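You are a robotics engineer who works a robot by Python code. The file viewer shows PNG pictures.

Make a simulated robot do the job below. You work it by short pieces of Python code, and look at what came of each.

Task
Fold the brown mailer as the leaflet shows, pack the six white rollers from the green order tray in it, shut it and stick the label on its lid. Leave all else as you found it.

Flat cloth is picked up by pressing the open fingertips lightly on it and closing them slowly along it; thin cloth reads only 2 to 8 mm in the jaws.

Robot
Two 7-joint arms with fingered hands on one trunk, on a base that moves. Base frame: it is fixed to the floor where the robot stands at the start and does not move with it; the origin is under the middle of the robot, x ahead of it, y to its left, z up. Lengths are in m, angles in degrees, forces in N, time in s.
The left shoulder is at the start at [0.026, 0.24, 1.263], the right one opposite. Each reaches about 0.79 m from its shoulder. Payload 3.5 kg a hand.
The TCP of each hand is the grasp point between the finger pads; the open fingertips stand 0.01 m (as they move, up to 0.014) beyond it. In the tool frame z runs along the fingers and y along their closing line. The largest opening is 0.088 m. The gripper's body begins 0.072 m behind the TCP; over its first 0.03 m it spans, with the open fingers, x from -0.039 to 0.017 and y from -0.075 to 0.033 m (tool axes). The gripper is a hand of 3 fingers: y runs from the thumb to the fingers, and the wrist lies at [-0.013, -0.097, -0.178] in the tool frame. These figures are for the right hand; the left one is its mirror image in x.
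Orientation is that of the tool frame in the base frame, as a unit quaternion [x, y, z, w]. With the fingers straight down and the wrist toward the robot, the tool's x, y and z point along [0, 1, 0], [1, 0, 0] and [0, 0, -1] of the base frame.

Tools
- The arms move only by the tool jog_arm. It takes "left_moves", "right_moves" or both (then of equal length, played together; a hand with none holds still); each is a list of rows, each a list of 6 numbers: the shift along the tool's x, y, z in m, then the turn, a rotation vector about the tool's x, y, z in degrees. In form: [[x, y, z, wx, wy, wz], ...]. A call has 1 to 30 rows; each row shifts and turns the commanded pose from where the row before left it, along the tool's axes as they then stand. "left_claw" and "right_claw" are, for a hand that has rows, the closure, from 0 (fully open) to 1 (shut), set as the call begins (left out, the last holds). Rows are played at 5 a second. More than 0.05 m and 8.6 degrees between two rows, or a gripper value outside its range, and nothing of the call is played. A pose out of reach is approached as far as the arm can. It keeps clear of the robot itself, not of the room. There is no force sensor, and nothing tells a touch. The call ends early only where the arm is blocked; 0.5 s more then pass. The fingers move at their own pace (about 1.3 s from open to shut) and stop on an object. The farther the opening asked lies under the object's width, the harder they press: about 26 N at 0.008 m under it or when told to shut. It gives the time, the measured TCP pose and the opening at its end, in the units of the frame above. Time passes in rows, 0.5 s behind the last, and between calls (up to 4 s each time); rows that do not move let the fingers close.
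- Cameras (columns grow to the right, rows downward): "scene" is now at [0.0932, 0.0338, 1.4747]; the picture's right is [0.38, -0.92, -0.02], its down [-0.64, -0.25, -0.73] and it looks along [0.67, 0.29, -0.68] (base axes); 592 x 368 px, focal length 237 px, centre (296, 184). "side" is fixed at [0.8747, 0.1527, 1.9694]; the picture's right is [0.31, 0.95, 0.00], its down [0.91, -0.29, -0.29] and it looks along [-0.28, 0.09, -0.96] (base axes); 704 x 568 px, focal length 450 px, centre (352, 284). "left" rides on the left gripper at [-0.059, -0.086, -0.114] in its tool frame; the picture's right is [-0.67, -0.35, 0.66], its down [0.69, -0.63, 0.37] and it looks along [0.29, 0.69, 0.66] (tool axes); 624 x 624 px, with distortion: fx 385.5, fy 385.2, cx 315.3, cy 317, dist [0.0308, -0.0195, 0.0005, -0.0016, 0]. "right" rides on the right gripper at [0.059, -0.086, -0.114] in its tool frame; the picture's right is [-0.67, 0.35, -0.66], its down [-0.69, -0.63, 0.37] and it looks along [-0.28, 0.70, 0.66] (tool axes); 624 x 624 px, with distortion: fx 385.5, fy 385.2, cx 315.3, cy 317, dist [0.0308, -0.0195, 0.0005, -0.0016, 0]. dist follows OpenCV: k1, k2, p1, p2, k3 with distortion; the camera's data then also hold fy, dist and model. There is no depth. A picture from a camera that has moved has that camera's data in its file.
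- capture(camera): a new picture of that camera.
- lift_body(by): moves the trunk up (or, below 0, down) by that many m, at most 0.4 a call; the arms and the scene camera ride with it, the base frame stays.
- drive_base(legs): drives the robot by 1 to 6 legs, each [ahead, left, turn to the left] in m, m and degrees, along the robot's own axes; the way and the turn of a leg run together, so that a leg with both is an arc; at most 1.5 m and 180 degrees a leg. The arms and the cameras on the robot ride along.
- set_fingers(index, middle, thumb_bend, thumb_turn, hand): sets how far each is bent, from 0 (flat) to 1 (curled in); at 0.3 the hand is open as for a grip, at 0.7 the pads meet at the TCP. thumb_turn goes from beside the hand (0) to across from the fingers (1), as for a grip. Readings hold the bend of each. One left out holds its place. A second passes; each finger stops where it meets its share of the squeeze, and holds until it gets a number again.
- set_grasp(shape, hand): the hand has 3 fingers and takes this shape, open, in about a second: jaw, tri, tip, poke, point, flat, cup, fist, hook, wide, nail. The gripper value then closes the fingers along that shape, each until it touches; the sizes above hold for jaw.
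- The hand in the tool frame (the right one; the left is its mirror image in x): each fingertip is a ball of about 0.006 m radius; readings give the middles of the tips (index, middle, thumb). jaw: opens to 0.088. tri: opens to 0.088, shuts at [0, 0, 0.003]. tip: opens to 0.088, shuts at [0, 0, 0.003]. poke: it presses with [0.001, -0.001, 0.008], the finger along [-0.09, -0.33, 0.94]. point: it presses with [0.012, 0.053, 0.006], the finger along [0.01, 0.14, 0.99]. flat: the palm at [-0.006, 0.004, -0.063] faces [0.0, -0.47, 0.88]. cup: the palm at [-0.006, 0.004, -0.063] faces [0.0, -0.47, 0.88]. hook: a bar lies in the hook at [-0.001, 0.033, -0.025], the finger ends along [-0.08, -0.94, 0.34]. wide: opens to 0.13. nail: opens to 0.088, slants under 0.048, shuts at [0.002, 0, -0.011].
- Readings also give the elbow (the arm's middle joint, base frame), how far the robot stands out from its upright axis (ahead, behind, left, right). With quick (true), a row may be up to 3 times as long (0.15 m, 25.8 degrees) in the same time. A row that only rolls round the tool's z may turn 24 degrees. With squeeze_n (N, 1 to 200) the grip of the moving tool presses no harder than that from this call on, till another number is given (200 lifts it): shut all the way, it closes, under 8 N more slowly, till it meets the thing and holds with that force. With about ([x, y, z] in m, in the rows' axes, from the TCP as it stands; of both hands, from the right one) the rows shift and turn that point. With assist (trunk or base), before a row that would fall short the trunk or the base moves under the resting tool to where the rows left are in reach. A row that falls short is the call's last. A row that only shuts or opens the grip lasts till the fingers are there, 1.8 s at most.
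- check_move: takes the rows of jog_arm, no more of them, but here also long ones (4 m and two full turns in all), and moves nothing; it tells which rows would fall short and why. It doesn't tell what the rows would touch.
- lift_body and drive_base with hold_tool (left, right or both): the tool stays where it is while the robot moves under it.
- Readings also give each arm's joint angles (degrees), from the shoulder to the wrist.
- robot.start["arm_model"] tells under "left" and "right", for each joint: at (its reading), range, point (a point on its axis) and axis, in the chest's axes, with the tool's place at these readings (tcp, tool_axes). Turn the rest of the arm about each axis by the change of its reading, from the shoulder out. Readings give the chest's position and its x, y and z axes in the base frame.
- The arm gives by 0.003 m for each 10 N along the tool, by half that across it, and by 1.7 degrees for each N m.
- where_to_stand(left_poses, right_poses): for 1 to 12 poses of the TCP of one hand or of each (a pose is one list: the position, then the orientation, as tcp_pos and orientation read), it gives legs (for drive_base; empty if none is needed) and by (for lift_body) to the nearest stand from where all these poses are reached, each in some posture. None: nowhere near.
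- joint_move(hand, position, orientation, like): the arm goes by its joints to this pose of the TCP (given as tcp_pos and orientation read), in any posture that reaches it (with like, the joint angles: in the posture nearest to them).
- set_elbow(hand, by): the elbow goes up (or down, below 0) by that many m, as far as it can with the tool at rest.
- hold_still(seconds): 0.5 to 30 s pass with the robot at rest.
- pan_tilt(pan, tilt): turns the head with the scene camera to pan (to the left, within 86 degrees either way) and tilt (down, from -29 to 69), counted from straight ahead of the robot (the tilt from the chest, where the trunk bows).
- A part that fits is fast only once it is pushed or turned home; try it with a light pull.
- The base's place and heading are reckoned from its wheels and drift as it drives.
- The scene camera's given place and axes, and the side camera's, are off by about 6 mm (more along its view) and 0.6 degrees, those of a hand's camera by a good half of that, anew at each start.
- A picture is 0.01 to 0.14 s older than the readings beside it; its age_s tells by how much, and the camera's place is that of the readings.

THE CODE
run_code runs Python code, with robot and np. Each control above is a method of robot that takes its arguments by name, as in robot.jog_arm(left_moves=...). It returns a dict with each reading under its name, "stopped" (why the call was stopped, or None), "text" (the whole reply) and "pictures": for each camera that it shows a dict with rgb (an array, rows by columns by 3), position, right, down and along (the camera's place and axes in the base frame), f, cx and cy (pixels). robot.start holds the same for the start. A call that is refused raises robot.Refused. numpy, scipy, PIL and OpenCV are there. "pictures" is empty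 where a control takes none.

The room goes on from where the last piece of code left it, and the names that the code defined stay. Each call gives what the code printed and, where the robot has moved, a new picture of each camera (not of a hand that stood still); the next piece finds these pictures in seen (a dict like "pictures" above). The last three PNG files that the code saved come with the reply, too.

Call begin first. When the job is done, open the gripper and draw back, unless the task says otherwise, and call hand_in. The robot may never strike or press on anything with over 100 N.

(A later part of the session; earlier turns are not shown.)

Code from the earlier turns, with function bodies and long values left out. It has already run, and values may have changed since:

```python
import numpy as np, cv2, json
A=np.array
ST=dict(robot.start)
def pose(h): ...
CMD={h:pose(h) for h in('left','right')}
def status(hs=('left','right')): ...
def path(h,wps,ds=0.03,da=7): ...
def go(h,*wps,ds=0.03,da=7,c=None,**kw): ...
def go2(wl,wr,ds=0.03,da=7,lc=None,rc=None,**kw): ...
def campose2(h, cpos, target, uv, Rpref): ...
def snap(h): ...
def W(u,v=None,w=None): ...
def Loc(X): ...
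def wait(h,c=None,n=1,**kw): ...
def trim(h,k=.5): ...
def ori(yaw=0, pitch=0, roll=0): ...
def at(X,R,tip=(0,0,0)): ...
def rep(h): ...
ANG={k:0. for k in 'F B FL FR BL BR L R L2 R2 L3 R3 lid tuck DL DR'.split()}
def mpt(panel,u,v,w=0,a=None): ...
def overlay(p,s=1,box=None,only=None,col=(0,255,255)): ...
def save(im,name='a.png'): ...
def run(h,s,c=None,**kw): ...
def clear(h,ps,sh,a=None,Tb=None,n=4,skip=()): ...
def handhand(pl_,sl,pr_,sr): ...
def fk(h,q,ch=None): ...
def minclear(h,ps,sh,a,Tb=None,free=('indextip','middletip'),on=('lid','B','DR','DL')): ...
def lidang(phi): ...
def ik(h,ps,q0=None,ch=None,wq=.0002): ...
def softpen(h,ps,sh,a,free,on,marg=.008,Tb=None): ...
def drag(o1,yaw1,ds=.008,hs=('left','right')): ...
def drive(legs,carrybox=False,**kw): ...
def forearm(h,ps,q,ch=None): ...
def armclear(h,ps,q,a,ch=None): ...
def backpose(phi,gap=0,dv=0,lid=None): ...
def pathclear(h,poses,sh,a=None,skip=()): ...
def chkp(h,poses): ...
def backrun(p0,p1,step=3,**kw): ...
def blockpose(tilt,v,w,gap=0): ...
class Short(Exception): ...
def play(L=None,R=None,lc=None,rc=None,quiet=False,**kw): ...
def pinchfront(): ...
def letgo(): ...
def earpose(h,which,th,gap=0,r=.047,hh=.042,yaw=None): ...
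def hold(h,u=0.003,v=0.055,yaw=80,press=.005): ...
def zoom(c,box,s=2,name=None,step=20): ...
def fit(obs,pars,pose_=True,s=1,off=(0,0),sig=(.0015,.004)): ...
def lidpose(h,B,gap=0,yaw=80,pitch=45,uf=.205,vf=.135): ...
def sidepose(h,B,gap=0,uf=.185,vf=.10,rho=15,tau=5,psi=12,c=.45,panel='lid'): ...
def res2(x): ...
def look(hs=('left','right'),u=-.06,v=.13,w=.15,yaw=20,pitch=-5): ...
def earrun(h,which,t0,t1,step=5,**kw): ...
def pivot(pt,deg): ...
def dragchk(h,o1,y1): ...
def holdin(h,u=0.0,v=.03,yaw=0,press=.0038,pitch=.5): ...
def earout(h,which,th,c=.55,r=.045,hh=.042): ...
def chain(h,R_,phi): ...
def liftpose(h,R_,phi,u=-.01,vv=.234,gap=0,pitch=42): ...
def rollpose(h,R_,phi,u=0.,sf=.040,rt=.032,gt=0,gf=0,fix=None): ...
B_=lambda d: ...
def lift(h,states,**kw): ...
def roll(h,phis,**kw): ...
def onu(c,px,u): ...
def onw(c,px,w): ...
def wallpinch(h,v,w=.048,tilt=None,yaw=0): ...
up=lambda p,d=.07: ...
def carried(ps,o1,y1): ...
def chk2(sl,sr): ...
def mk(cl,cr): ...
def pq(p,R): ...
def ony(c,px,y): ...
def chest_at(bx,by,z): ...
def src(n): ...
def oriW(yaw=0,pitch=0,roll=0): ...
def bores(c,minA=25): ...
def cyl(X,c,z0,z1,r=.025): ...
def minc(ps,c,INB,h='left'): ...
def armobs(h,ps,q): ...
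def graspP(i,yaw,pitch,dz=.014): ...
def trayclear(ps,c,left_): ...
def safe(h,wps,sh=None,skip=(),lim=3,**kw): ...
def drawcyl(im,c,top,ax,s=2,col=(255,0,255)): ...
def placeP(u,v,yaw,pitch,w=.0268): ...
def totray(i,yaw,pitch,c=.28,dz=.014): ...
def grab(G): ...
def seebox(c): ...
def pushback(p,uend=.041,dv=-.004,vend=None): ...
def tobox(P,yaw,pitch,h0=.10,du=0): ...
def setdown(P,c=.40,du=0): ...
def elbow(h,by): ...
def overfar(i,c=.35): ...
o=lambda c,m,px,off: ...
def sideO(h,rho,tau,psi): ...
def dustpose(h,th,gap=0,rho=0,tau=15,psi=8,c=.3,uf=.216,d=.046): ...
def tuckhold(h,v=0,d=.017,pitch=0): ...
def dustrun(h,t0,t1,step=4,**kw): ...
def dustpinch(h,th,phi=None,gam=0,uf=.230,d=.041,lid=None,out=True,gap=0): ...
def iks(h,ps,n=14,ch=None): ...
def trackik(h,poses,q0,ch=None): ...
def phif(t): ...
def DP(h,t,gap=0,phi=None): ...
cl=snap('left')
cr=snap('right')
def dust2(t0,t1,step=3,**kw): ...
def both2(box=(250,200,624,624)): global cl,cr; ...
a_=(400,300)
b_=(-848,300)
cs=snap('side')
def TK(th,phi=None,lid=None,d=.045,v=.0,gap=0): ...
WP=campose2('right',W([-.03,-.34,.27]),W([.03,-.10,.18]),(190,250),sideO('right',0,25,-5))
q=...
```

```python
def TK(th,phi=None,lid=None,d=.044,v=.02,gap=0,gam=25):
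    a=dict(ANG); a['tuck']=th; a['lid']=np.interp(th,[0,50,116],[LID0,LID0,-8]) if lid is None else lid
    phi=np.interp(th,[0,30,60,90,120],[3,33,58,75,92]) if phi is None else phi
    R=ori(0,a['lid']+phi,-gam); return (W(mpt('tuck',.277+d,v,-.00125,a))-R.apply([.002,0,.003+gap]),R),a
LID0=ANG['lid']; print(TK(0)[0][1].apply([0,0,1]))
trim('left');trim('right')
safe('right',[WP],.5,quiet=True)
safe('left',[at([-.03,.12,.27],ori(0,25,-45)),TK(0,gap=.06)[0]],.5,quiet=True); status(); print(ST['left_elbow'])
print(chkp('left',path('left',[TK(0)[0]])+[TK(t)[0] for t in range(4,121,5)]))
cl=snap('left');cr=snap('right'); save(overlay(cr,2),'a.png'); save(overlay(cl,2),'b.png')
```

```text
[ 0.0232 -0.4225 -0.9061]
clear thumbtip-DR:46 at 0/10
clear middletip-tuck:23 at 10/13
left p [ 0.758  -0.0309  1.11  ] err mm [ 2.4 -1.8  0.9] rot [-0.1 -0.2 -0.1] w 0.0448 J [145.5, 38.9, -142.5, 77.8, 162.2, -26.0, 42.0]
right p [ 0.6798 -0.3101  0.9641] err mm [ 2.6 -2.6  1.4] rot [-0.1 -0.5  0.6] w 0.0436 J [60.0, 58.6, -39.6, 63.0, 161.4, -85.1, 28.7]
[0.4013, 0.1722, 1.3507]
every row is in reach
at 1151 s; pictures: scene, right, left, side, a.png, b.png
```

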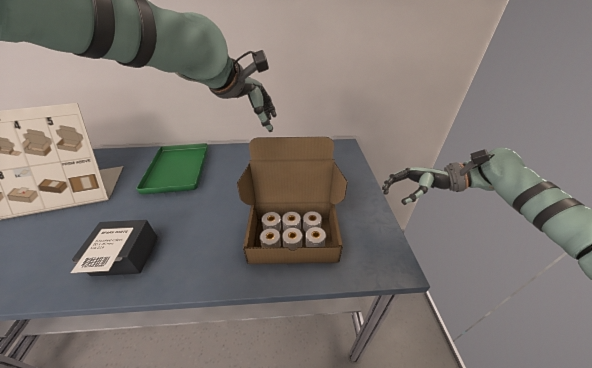

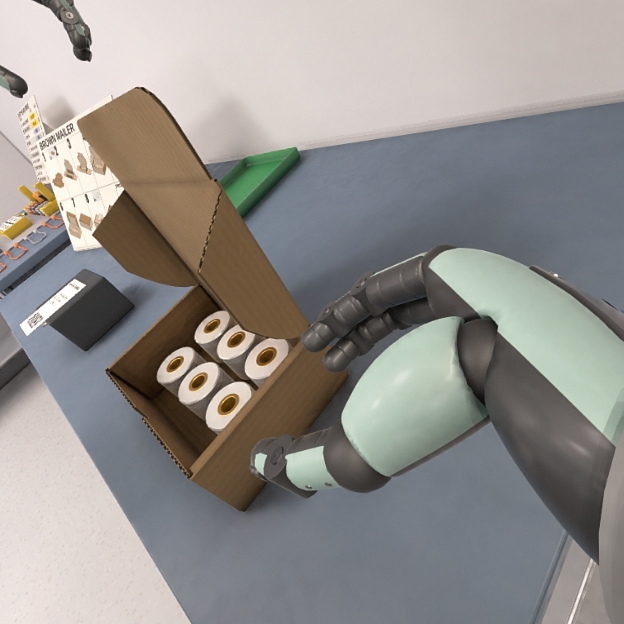

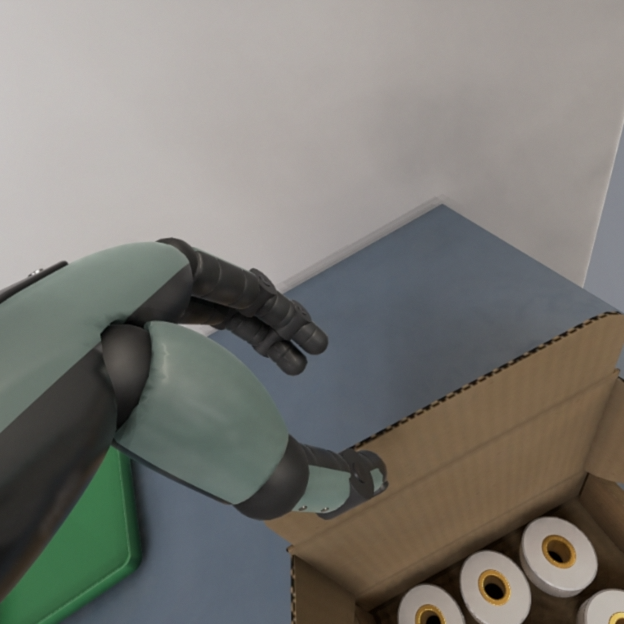

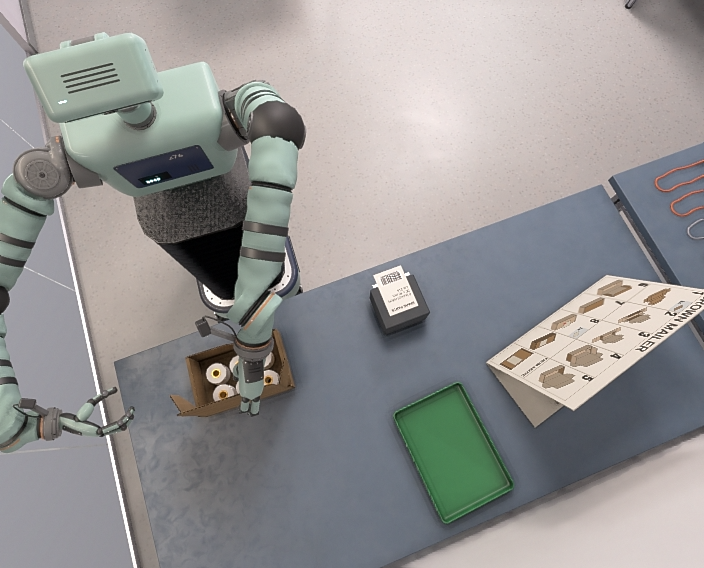

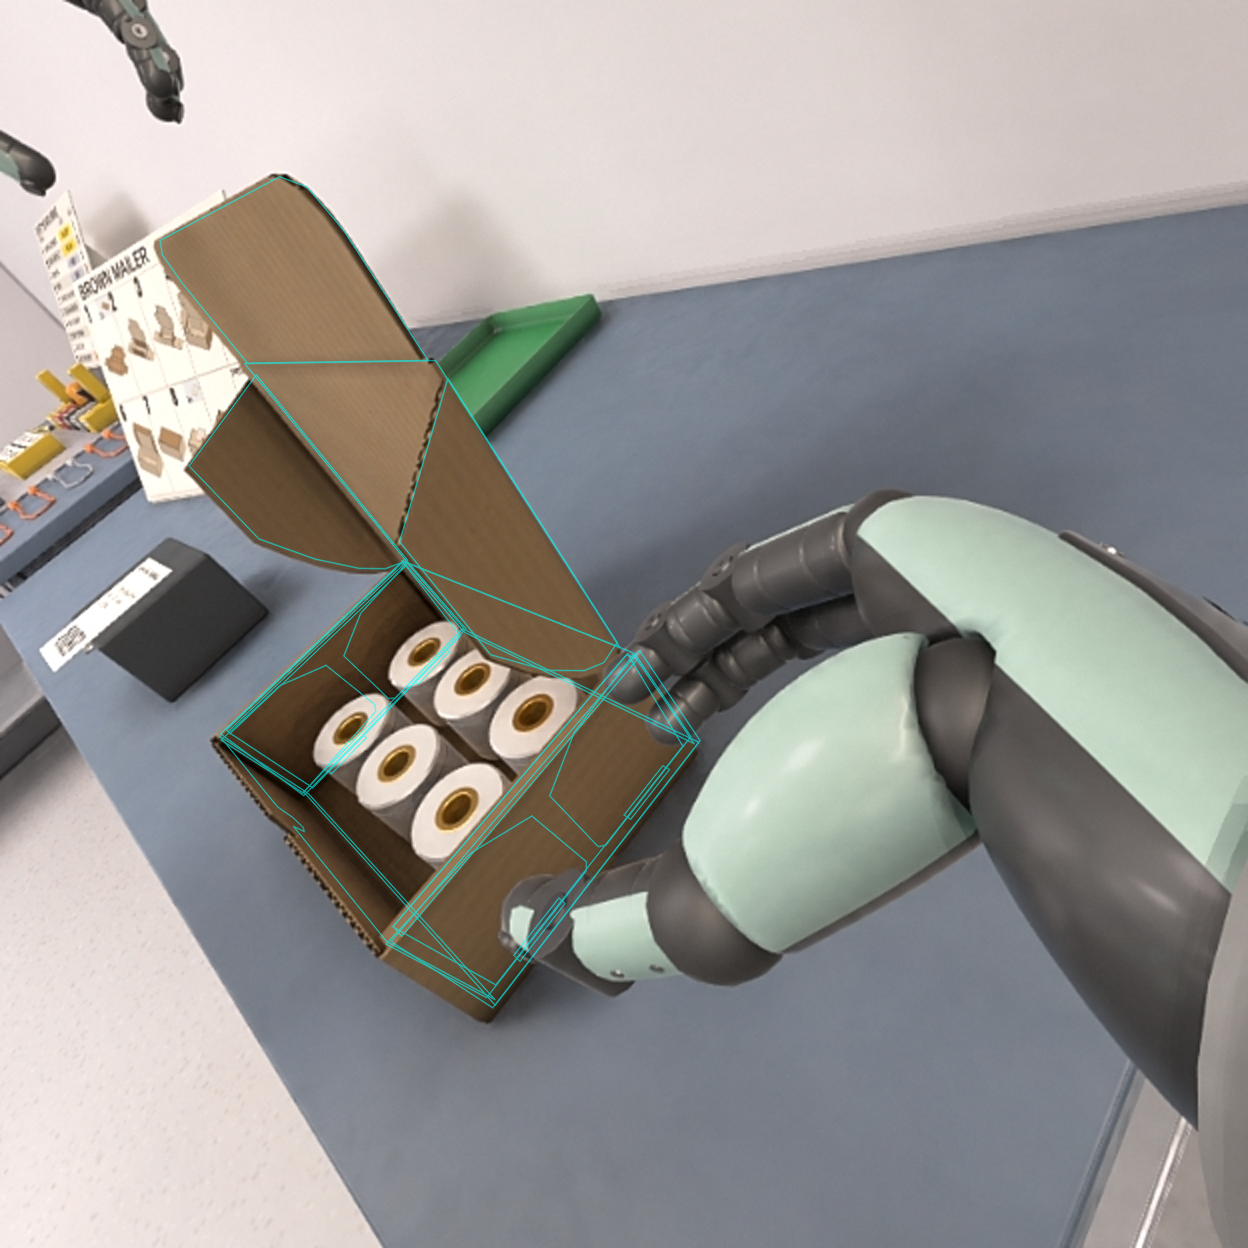

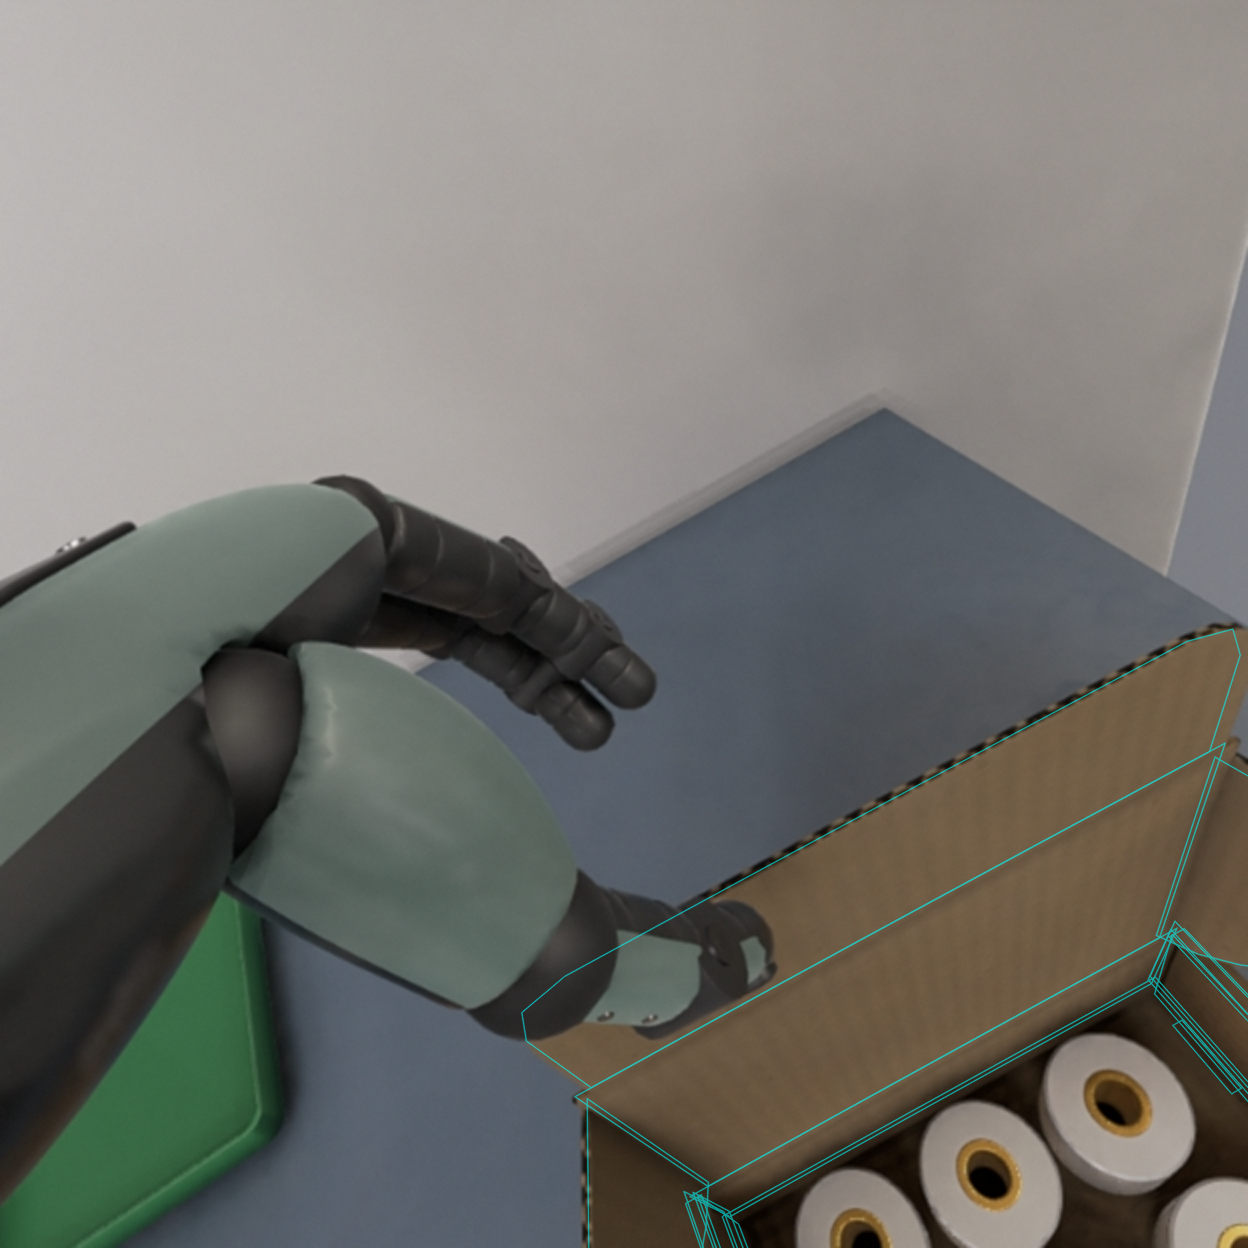

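```python
obs=[(cr,('F',-.138,.11),(217,741)),(cr,('F',-.138,-.11),(381,951)),(cr,('R',-.0725,-.113,-.002),(489,1022)),(cr,('lid',.277,-.102),(433,362)),(cr,('DR',.25,-.16),(399,541)),(cr,('DL',.25,.16),(187,467)),(cr,('B',.139,.11),(402,564)),
(cl,('lid',.277,.102),(575,1099)),(cl,('lid',.277,-.102),(1234,742))]
fit(obs,['lid','DL','DR'],s=2); LID0=ANG['lid']
elbow('left',-.14)
print(chkp('left',path('left',[TK(0)[0]])+[TK(t)[0] for t in range(4,121,5)]))
trim('left'); safe('left',[TK(0,gap=.02)[0]],.5,quiet=True); trim('left'); go('left',TK(0)[0],ds=.01); rep('left')
```

```text
box [ 0.6766 -0.0751  0.8025] 0.17 {'lid': '-2.7±0.5', 'DL': '66.8±4.7', 'DR': '62.9±1.2'} res [-0.2 -0.2 -0.6  0.3  0.5 -1.   0.6 -0.   0.1  0.7 -0.  -0.  -0.9  0.1  0.5 -0.3 -0.3  0.5]
  cam [0.  0.5 0.6] [ 0.04 -0.14  0.02]
  cam [0.7 0.7 1.1] [-0.02  0.03  0.04]
elbow None [0.4625, 0.2628, 1.2056] [105.1, 50.2, -69.3, 78.4, 100.8, -70.9, 84.8]
every row is in reach
clear indextip-tuck:20 at 1/2
left p [ 0.7563 -0.056   1.056 ] err mm [-0.2 -0.6  1.4] rot [ 0.   0.1 -0.1] w 0.0448 J [101.4, 46.3, -71.3, 79.4, 94.5, -66.8, 87.8]
l cmd [ 80.   19.5 252.1] err [-0.2 -0.6  1.4] tips [[108.2, 12.1, 252.6], [108.2, 25.9, 247.4], [50.2, 17.5, 250.8]] bend [0.5, 0.5, 0.49, 1.0]
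at 1155 s; pictures: scene, left, side
```

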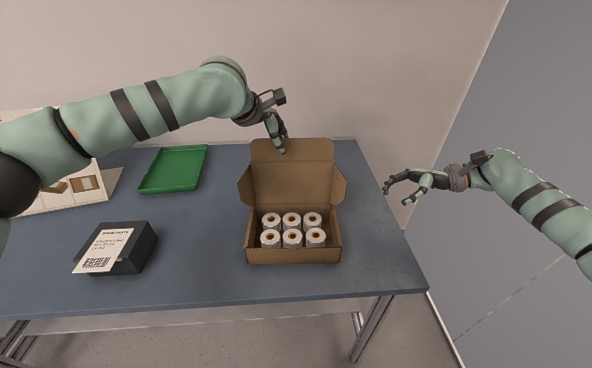

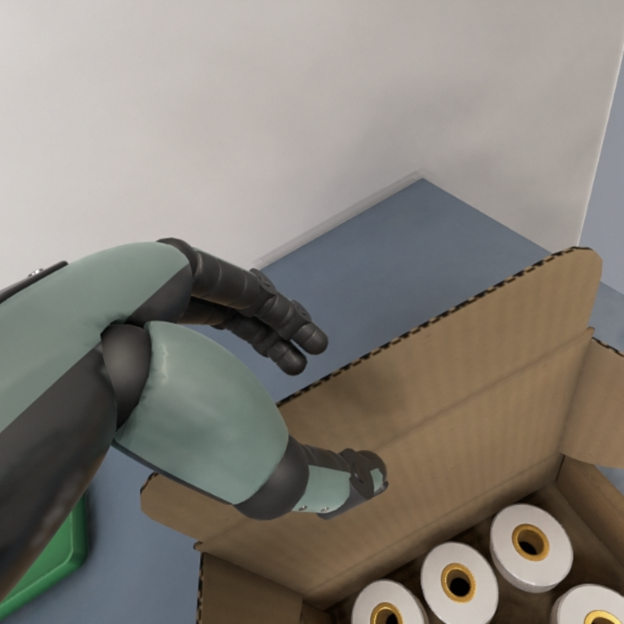

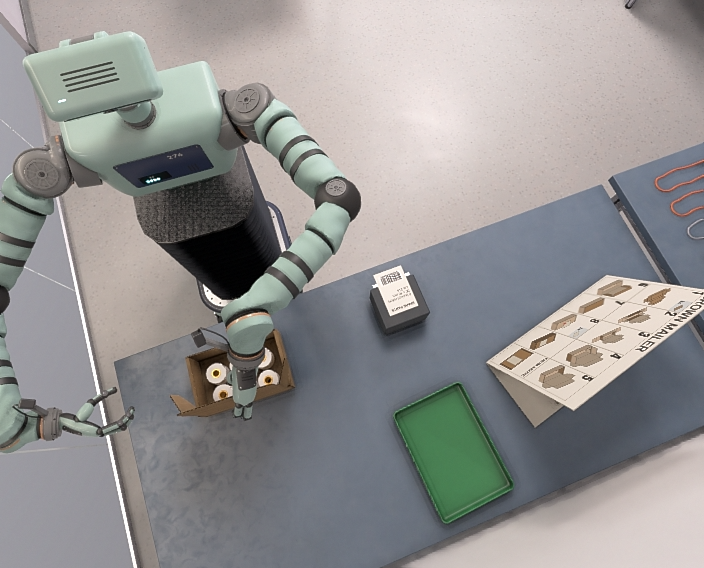

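```python
wait('left',c=1,n=2,squeeze_n=20); rep('left')
def tuckrun(t0,t1,step=3,**kw):
    ts=np.linspace(t0,t1,int(np.ceil(abs(t1-t0)/step))+1)[1:]
    run('left',[TK(t)[0] for t in ts],quiet=True,**kw); a=TK(t1)[1]; ANG['tuck']=t1; ANG['lid']=float(a['lid']); rep('left'); print(ST['left_elbow'],ST['left_joint angles'])
tuckrun(0,55); cr=snap('right'); save(overlay(cr,2,(0,40,400,540)),'a.png')
```

```text
l cmd [ 80.   19.5 252.1] err [-0.1 -0.2  0.2] tips [[83.7, 12.8, 252.4], [84.9, 25.5, 246.8], [75.2, 17.1, 251.5]] bend [0.7, 0.71, 0.71, 1.0]
l cmd [ 41.5  19.5 234.1] err [-4.   0.2  7.5] tips [[43.1, 12.3, 246.2], [46.2, 25.6, 242.5], [35.9, 17.6, 240.2]] bend [0.67, 0.7, 0.72, 1.0]
[0.443, 0.309, 1.0806] [78.4, 51.2, -68.5, 113.8, 7.7, -69.0, 126.9]
at 1162 s; pictures: scene, left, side, a.png
```

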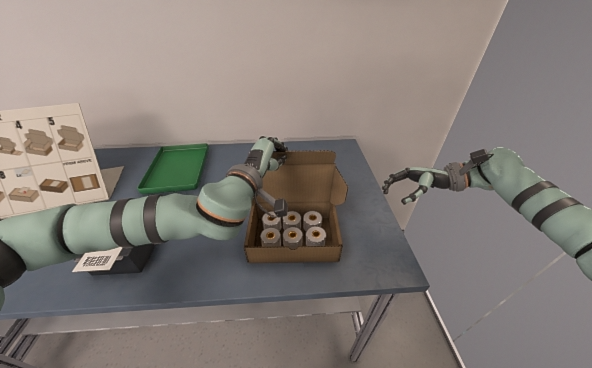

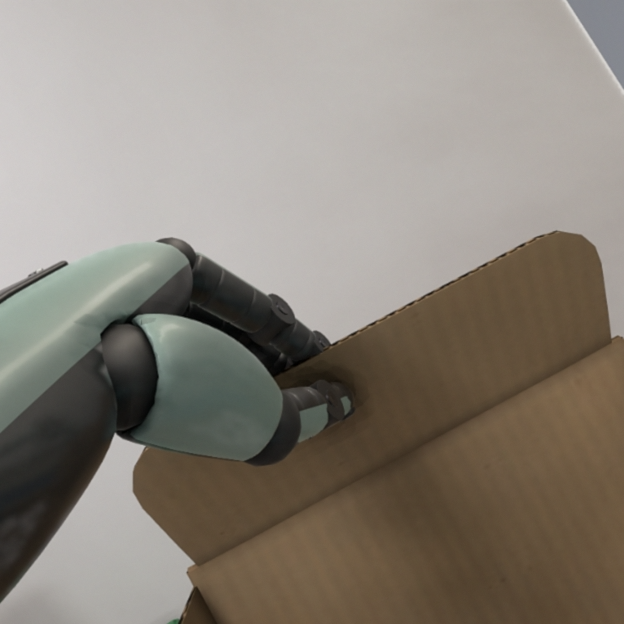

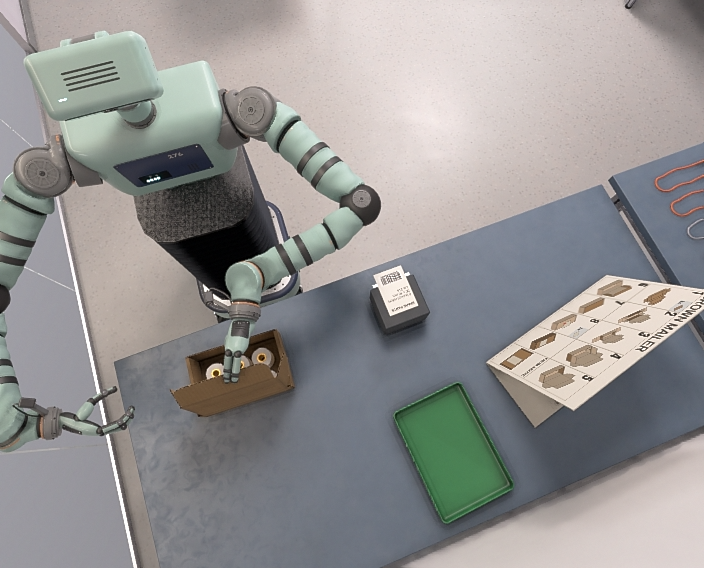

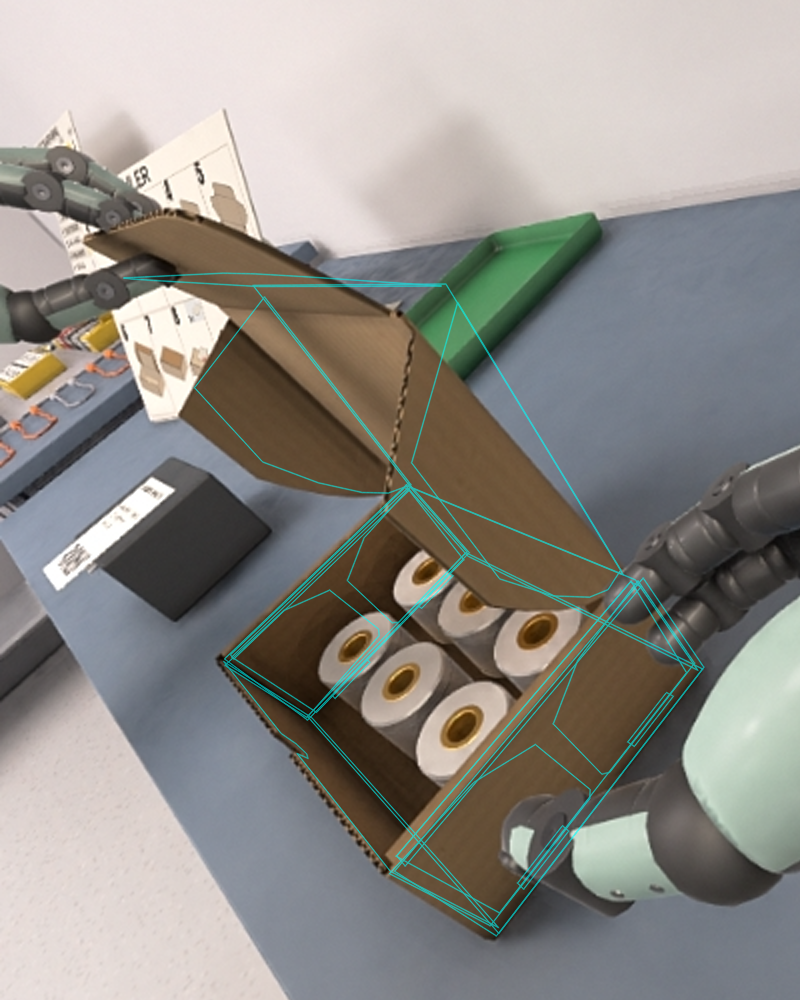

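```python
a_=(0,80)
ANG['tuck']=30;ANG['lid']=3
fit([o(cr,('lid',.277,-.102),(400,314),a_),o(cr,('DL',.25,.16),(180,412),a_),o(cr,('tuck',.337,.079),(88,237),a_),o(cr,('tuck',.337,-.079),(163,211),a_),o(cr,('F',-.138,.11),(221,658),a_),o(cr,('F',-.138,-.11),(387,873),a_),o(cr,('R',-.0725,-.113,-.002),(493,938),a_)],['lid','tuck'],pose_=False,s=2)
status(['left'])
tuckrun(55,80); status(['left']); cr=snap('right'); save(overlay(cr,2,(0,40,400,540)),'a.png')
```

```text
box [ 0.6766 -0.0751  0.8025] 0.17 {'lid': '4.7±0.4', 'tuck': '22.9±1.0'} res [-0.7  0.3 -0.7  0.5 -1.6  0.2  2.8  0.5 -0.4  0.2 -1.  -1.4  1.1  0.1]
  cam [1.4 0.6 3. ] [-0.13 -0.12 -0.07]
left p [ 0.714  -0.0553  1.0441] err mm [-4.   0.2  7.5] rot [-0.3 -0.5 -0.2] w 0.0001 J [78.4, 51.2, -68.5, 113.8, 7.7, -69.0, 126.9]
l cmd [ 37.9  19.5 217.4] err [-3.4  0.   5.5] tips [[36.8, 13.7, 227.0], [42.5, 24.4, 225.3], [34.0, 17.0, 218.6]] bend [0.7, 0.7, 0.7, 1.0]
[0.4373, 0.3039, 1.0406] [71.1, 47.8, -70.7, 111.0, -17.3, -70.4, 134.4]
left p [ 0.711  -0.0555  1.0254] err mm [-3.4  0.   5.5] rot [-0.4 -0.5  0.2] w 0.0 J [71.1, 47.8, -70.7, 111.0, -17.3, -70.4, 134.4]
at 1164 s; pictures: scene, left, side, a.png
```

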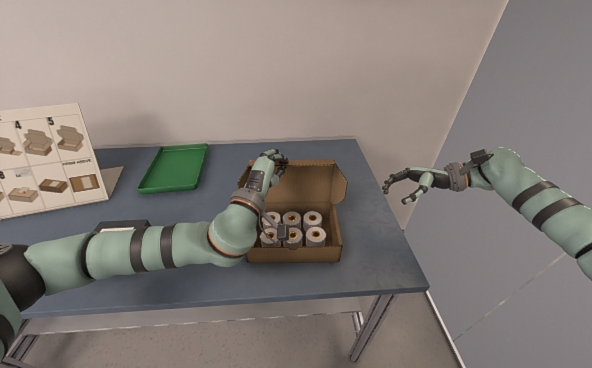

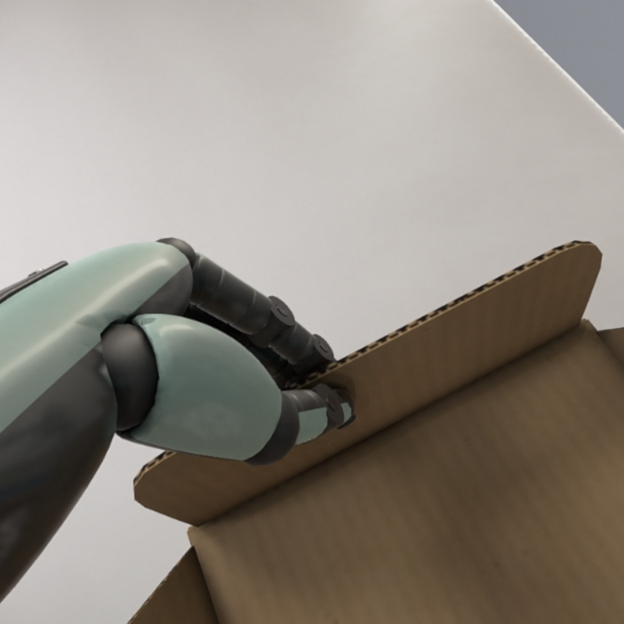

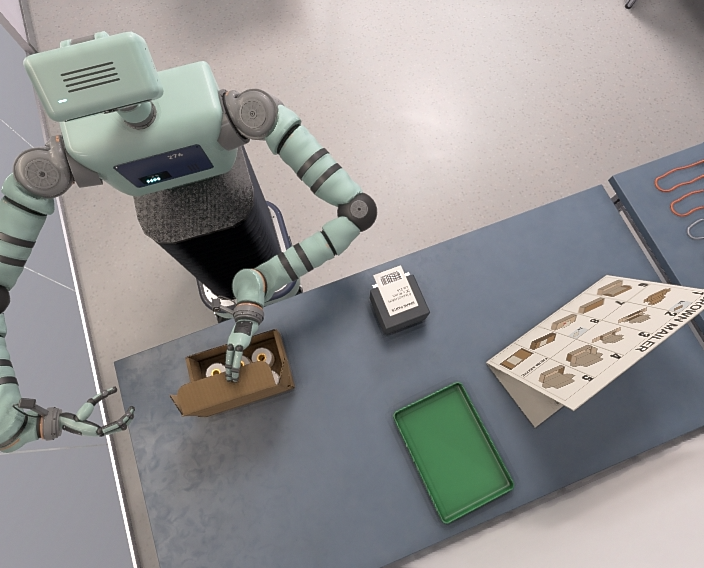

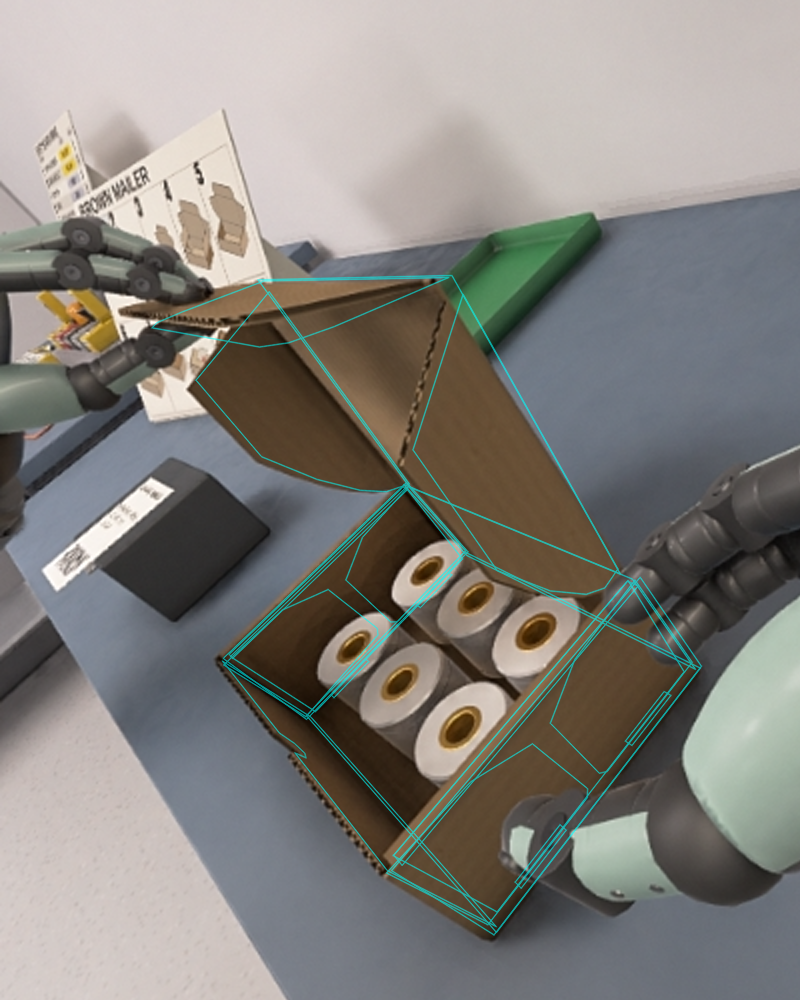

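```python
tuckrun(80,100); status(['left'])
if ST['left_elbow'][2]<.99: raise Short()
tuckrun(100,116); status(['left']); cr=snap('right'); save(overlay(cr,2,(0,40,400,540)),'a.png'); cl=snap('left'); save(overlay(cl,2),'b.png')
```

```text
l cmd [ 40.   19.5 202.4] err [-2.6 -0.4  6.6] tips [[38.7, 13.6, 212.5], [45.3, 25.2, 213.0], [37.8, 18.2, 204.0]] bend [0.71, 0.7, 0.7, 1.0]
[0.435, 0.295, 1.0177] [68.0, 44.8, -73.5, 104.8, -34.6, -72.2, 142.4]
left p [ 0.714  -0.0559  1.0115] err mm [-2.6 -0.4  6.6] rot [-0.2 -0.5  0.1] w 0.0 J [68.0, 44.8, -73.5, 104.8, -34.6, -72.2, 142.4]
l cmd [ 45.   19.5 190.4] err [-2.2 -1.6  4.4] tips [[43.6, 12.3, 198.4], [49.7, 23.4, 201.4], [44.4, 16.4, 188.9]] bend [0.7, 0.69, 0.7, 1.0]
[0.4297, 0.2832, 0.998] [66.1, 41.7, -75.1, 97.0, -48.2, -74.1, 150.4]
left p [ 0.7194 -0.0571  0.9973] err mm [-2.2 -1.6  4.4] rot [-0.  -1.  -0.2] w 0.0 J [66.1, 41.7, -75.1, 97.0, -48.2, -74.1, 150.4]
at 1167 s; pictures: scene, left, side, a.png, b.png
```

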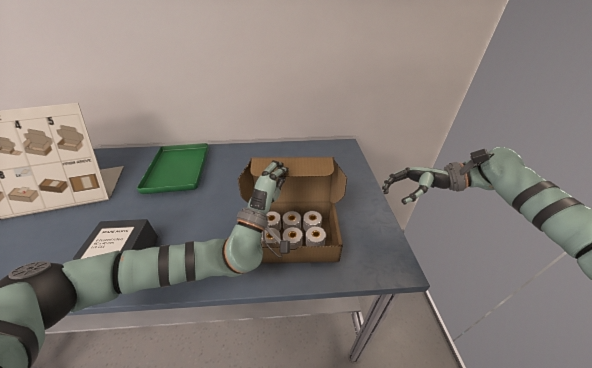

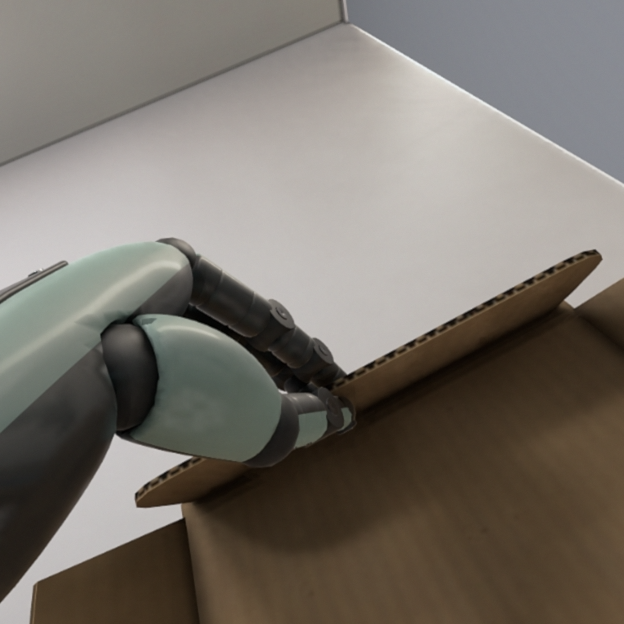

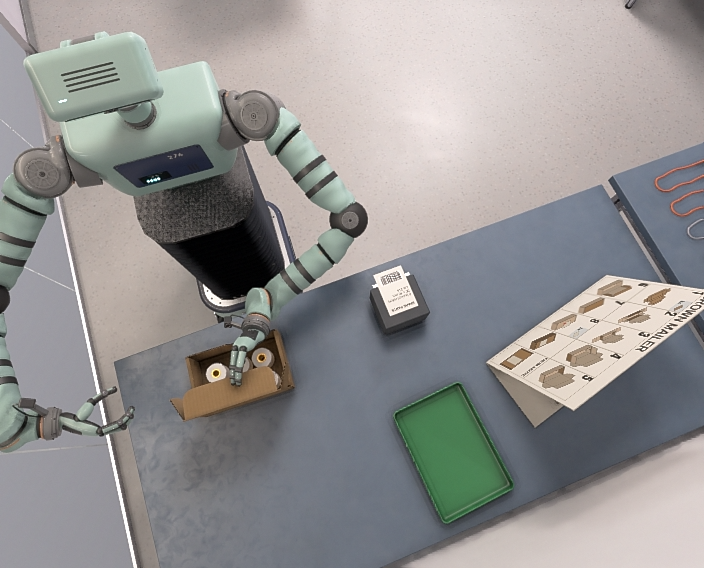

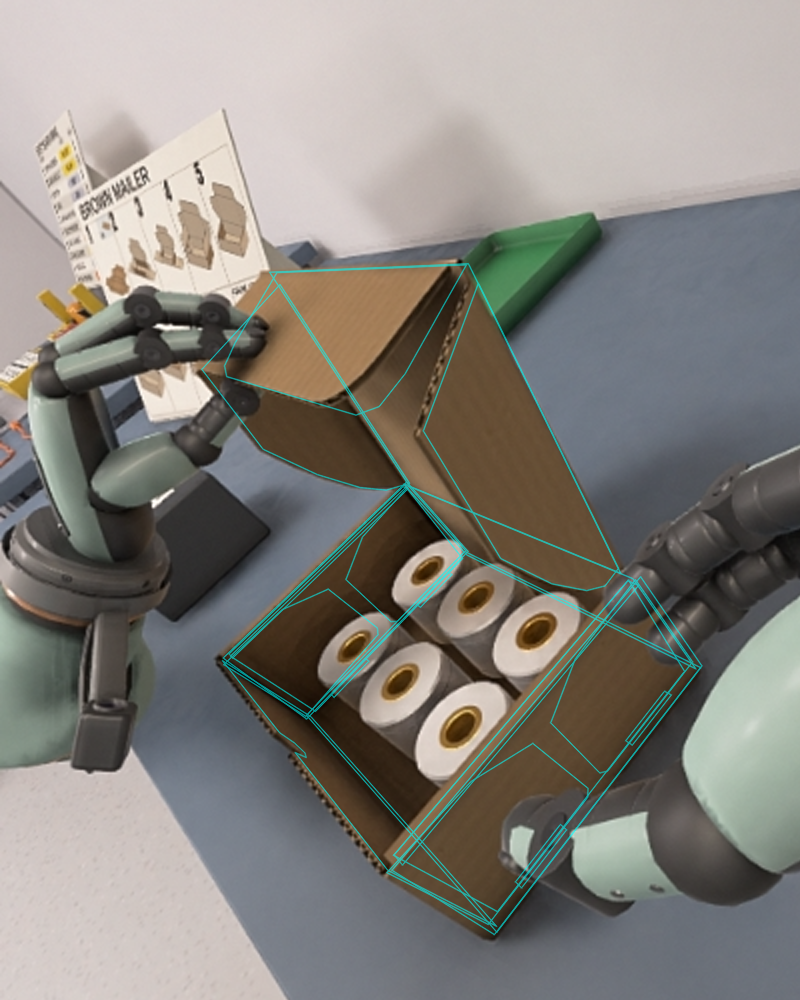

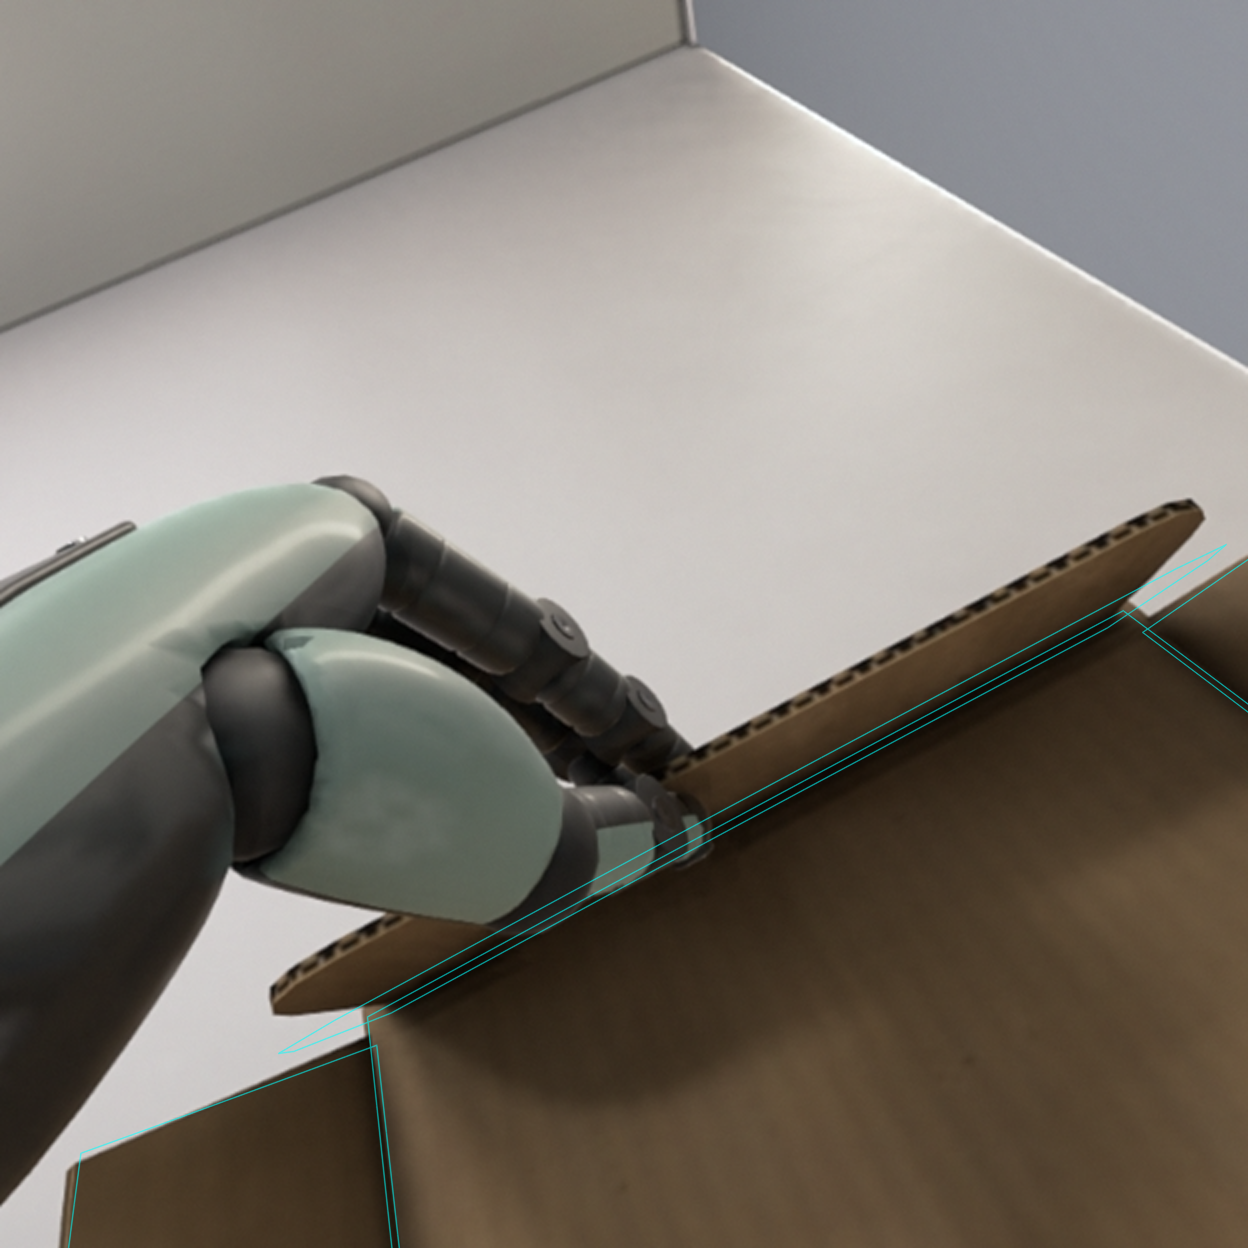

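```python
tuckrun(116,119); tuckrun(119,80,step=4)
wait('left',c=.55,n=2)
p,R=CMD['left']; go('left',(p-R.apply([0,0,.06]),R),ds=.012); ANG['tuck']=73
cr=snap('right'); save(overlay(cr,2,(0,40,400,540)),'a.png'); cl=snap('left'); save(overlay(cl,2),'b.png')
```

```text
l cmd [ 45.8  19.5 188.2] err [-2.6 -1.   4.5] tips [[44.6, 14.3, 196.5], [49.8, 24.0, 199.4], [44.9, 17.0, 186.8]] bend [0.7, 0.69, 0.7, 1.0]
[0.4299, 0.2792, 0.9962] [65.7, 41.0, -75.2, 95.5, -50.4, -74.8, 152.0]
l cmd [ 37.9  19.5 217.4] err [-0.  -0.8  1.5] tips [[39.5, 12.2, 221.2], [45.2, 25.3, 221.0], [37.5, 16.7, 212.3]] bend [0.71, 0.71, 0.7, 1.0]
[0.4363, 0.3016, 1.0312] [70.1, 47.3, -69.8, 110.5, -18.0, -69.4, 133.3]
left p [ 0.6646 -0.0298  1.0438] err mm [-0.8  0.5  0.3] rot [-0.  -0.2  0. ] w 0.0397 J [68.5, 55.1, -68.4, 124.9, -12.1, -76.2, 131.5]
at 1174 s; pictures: scene, left, side, a.png, b.png
```

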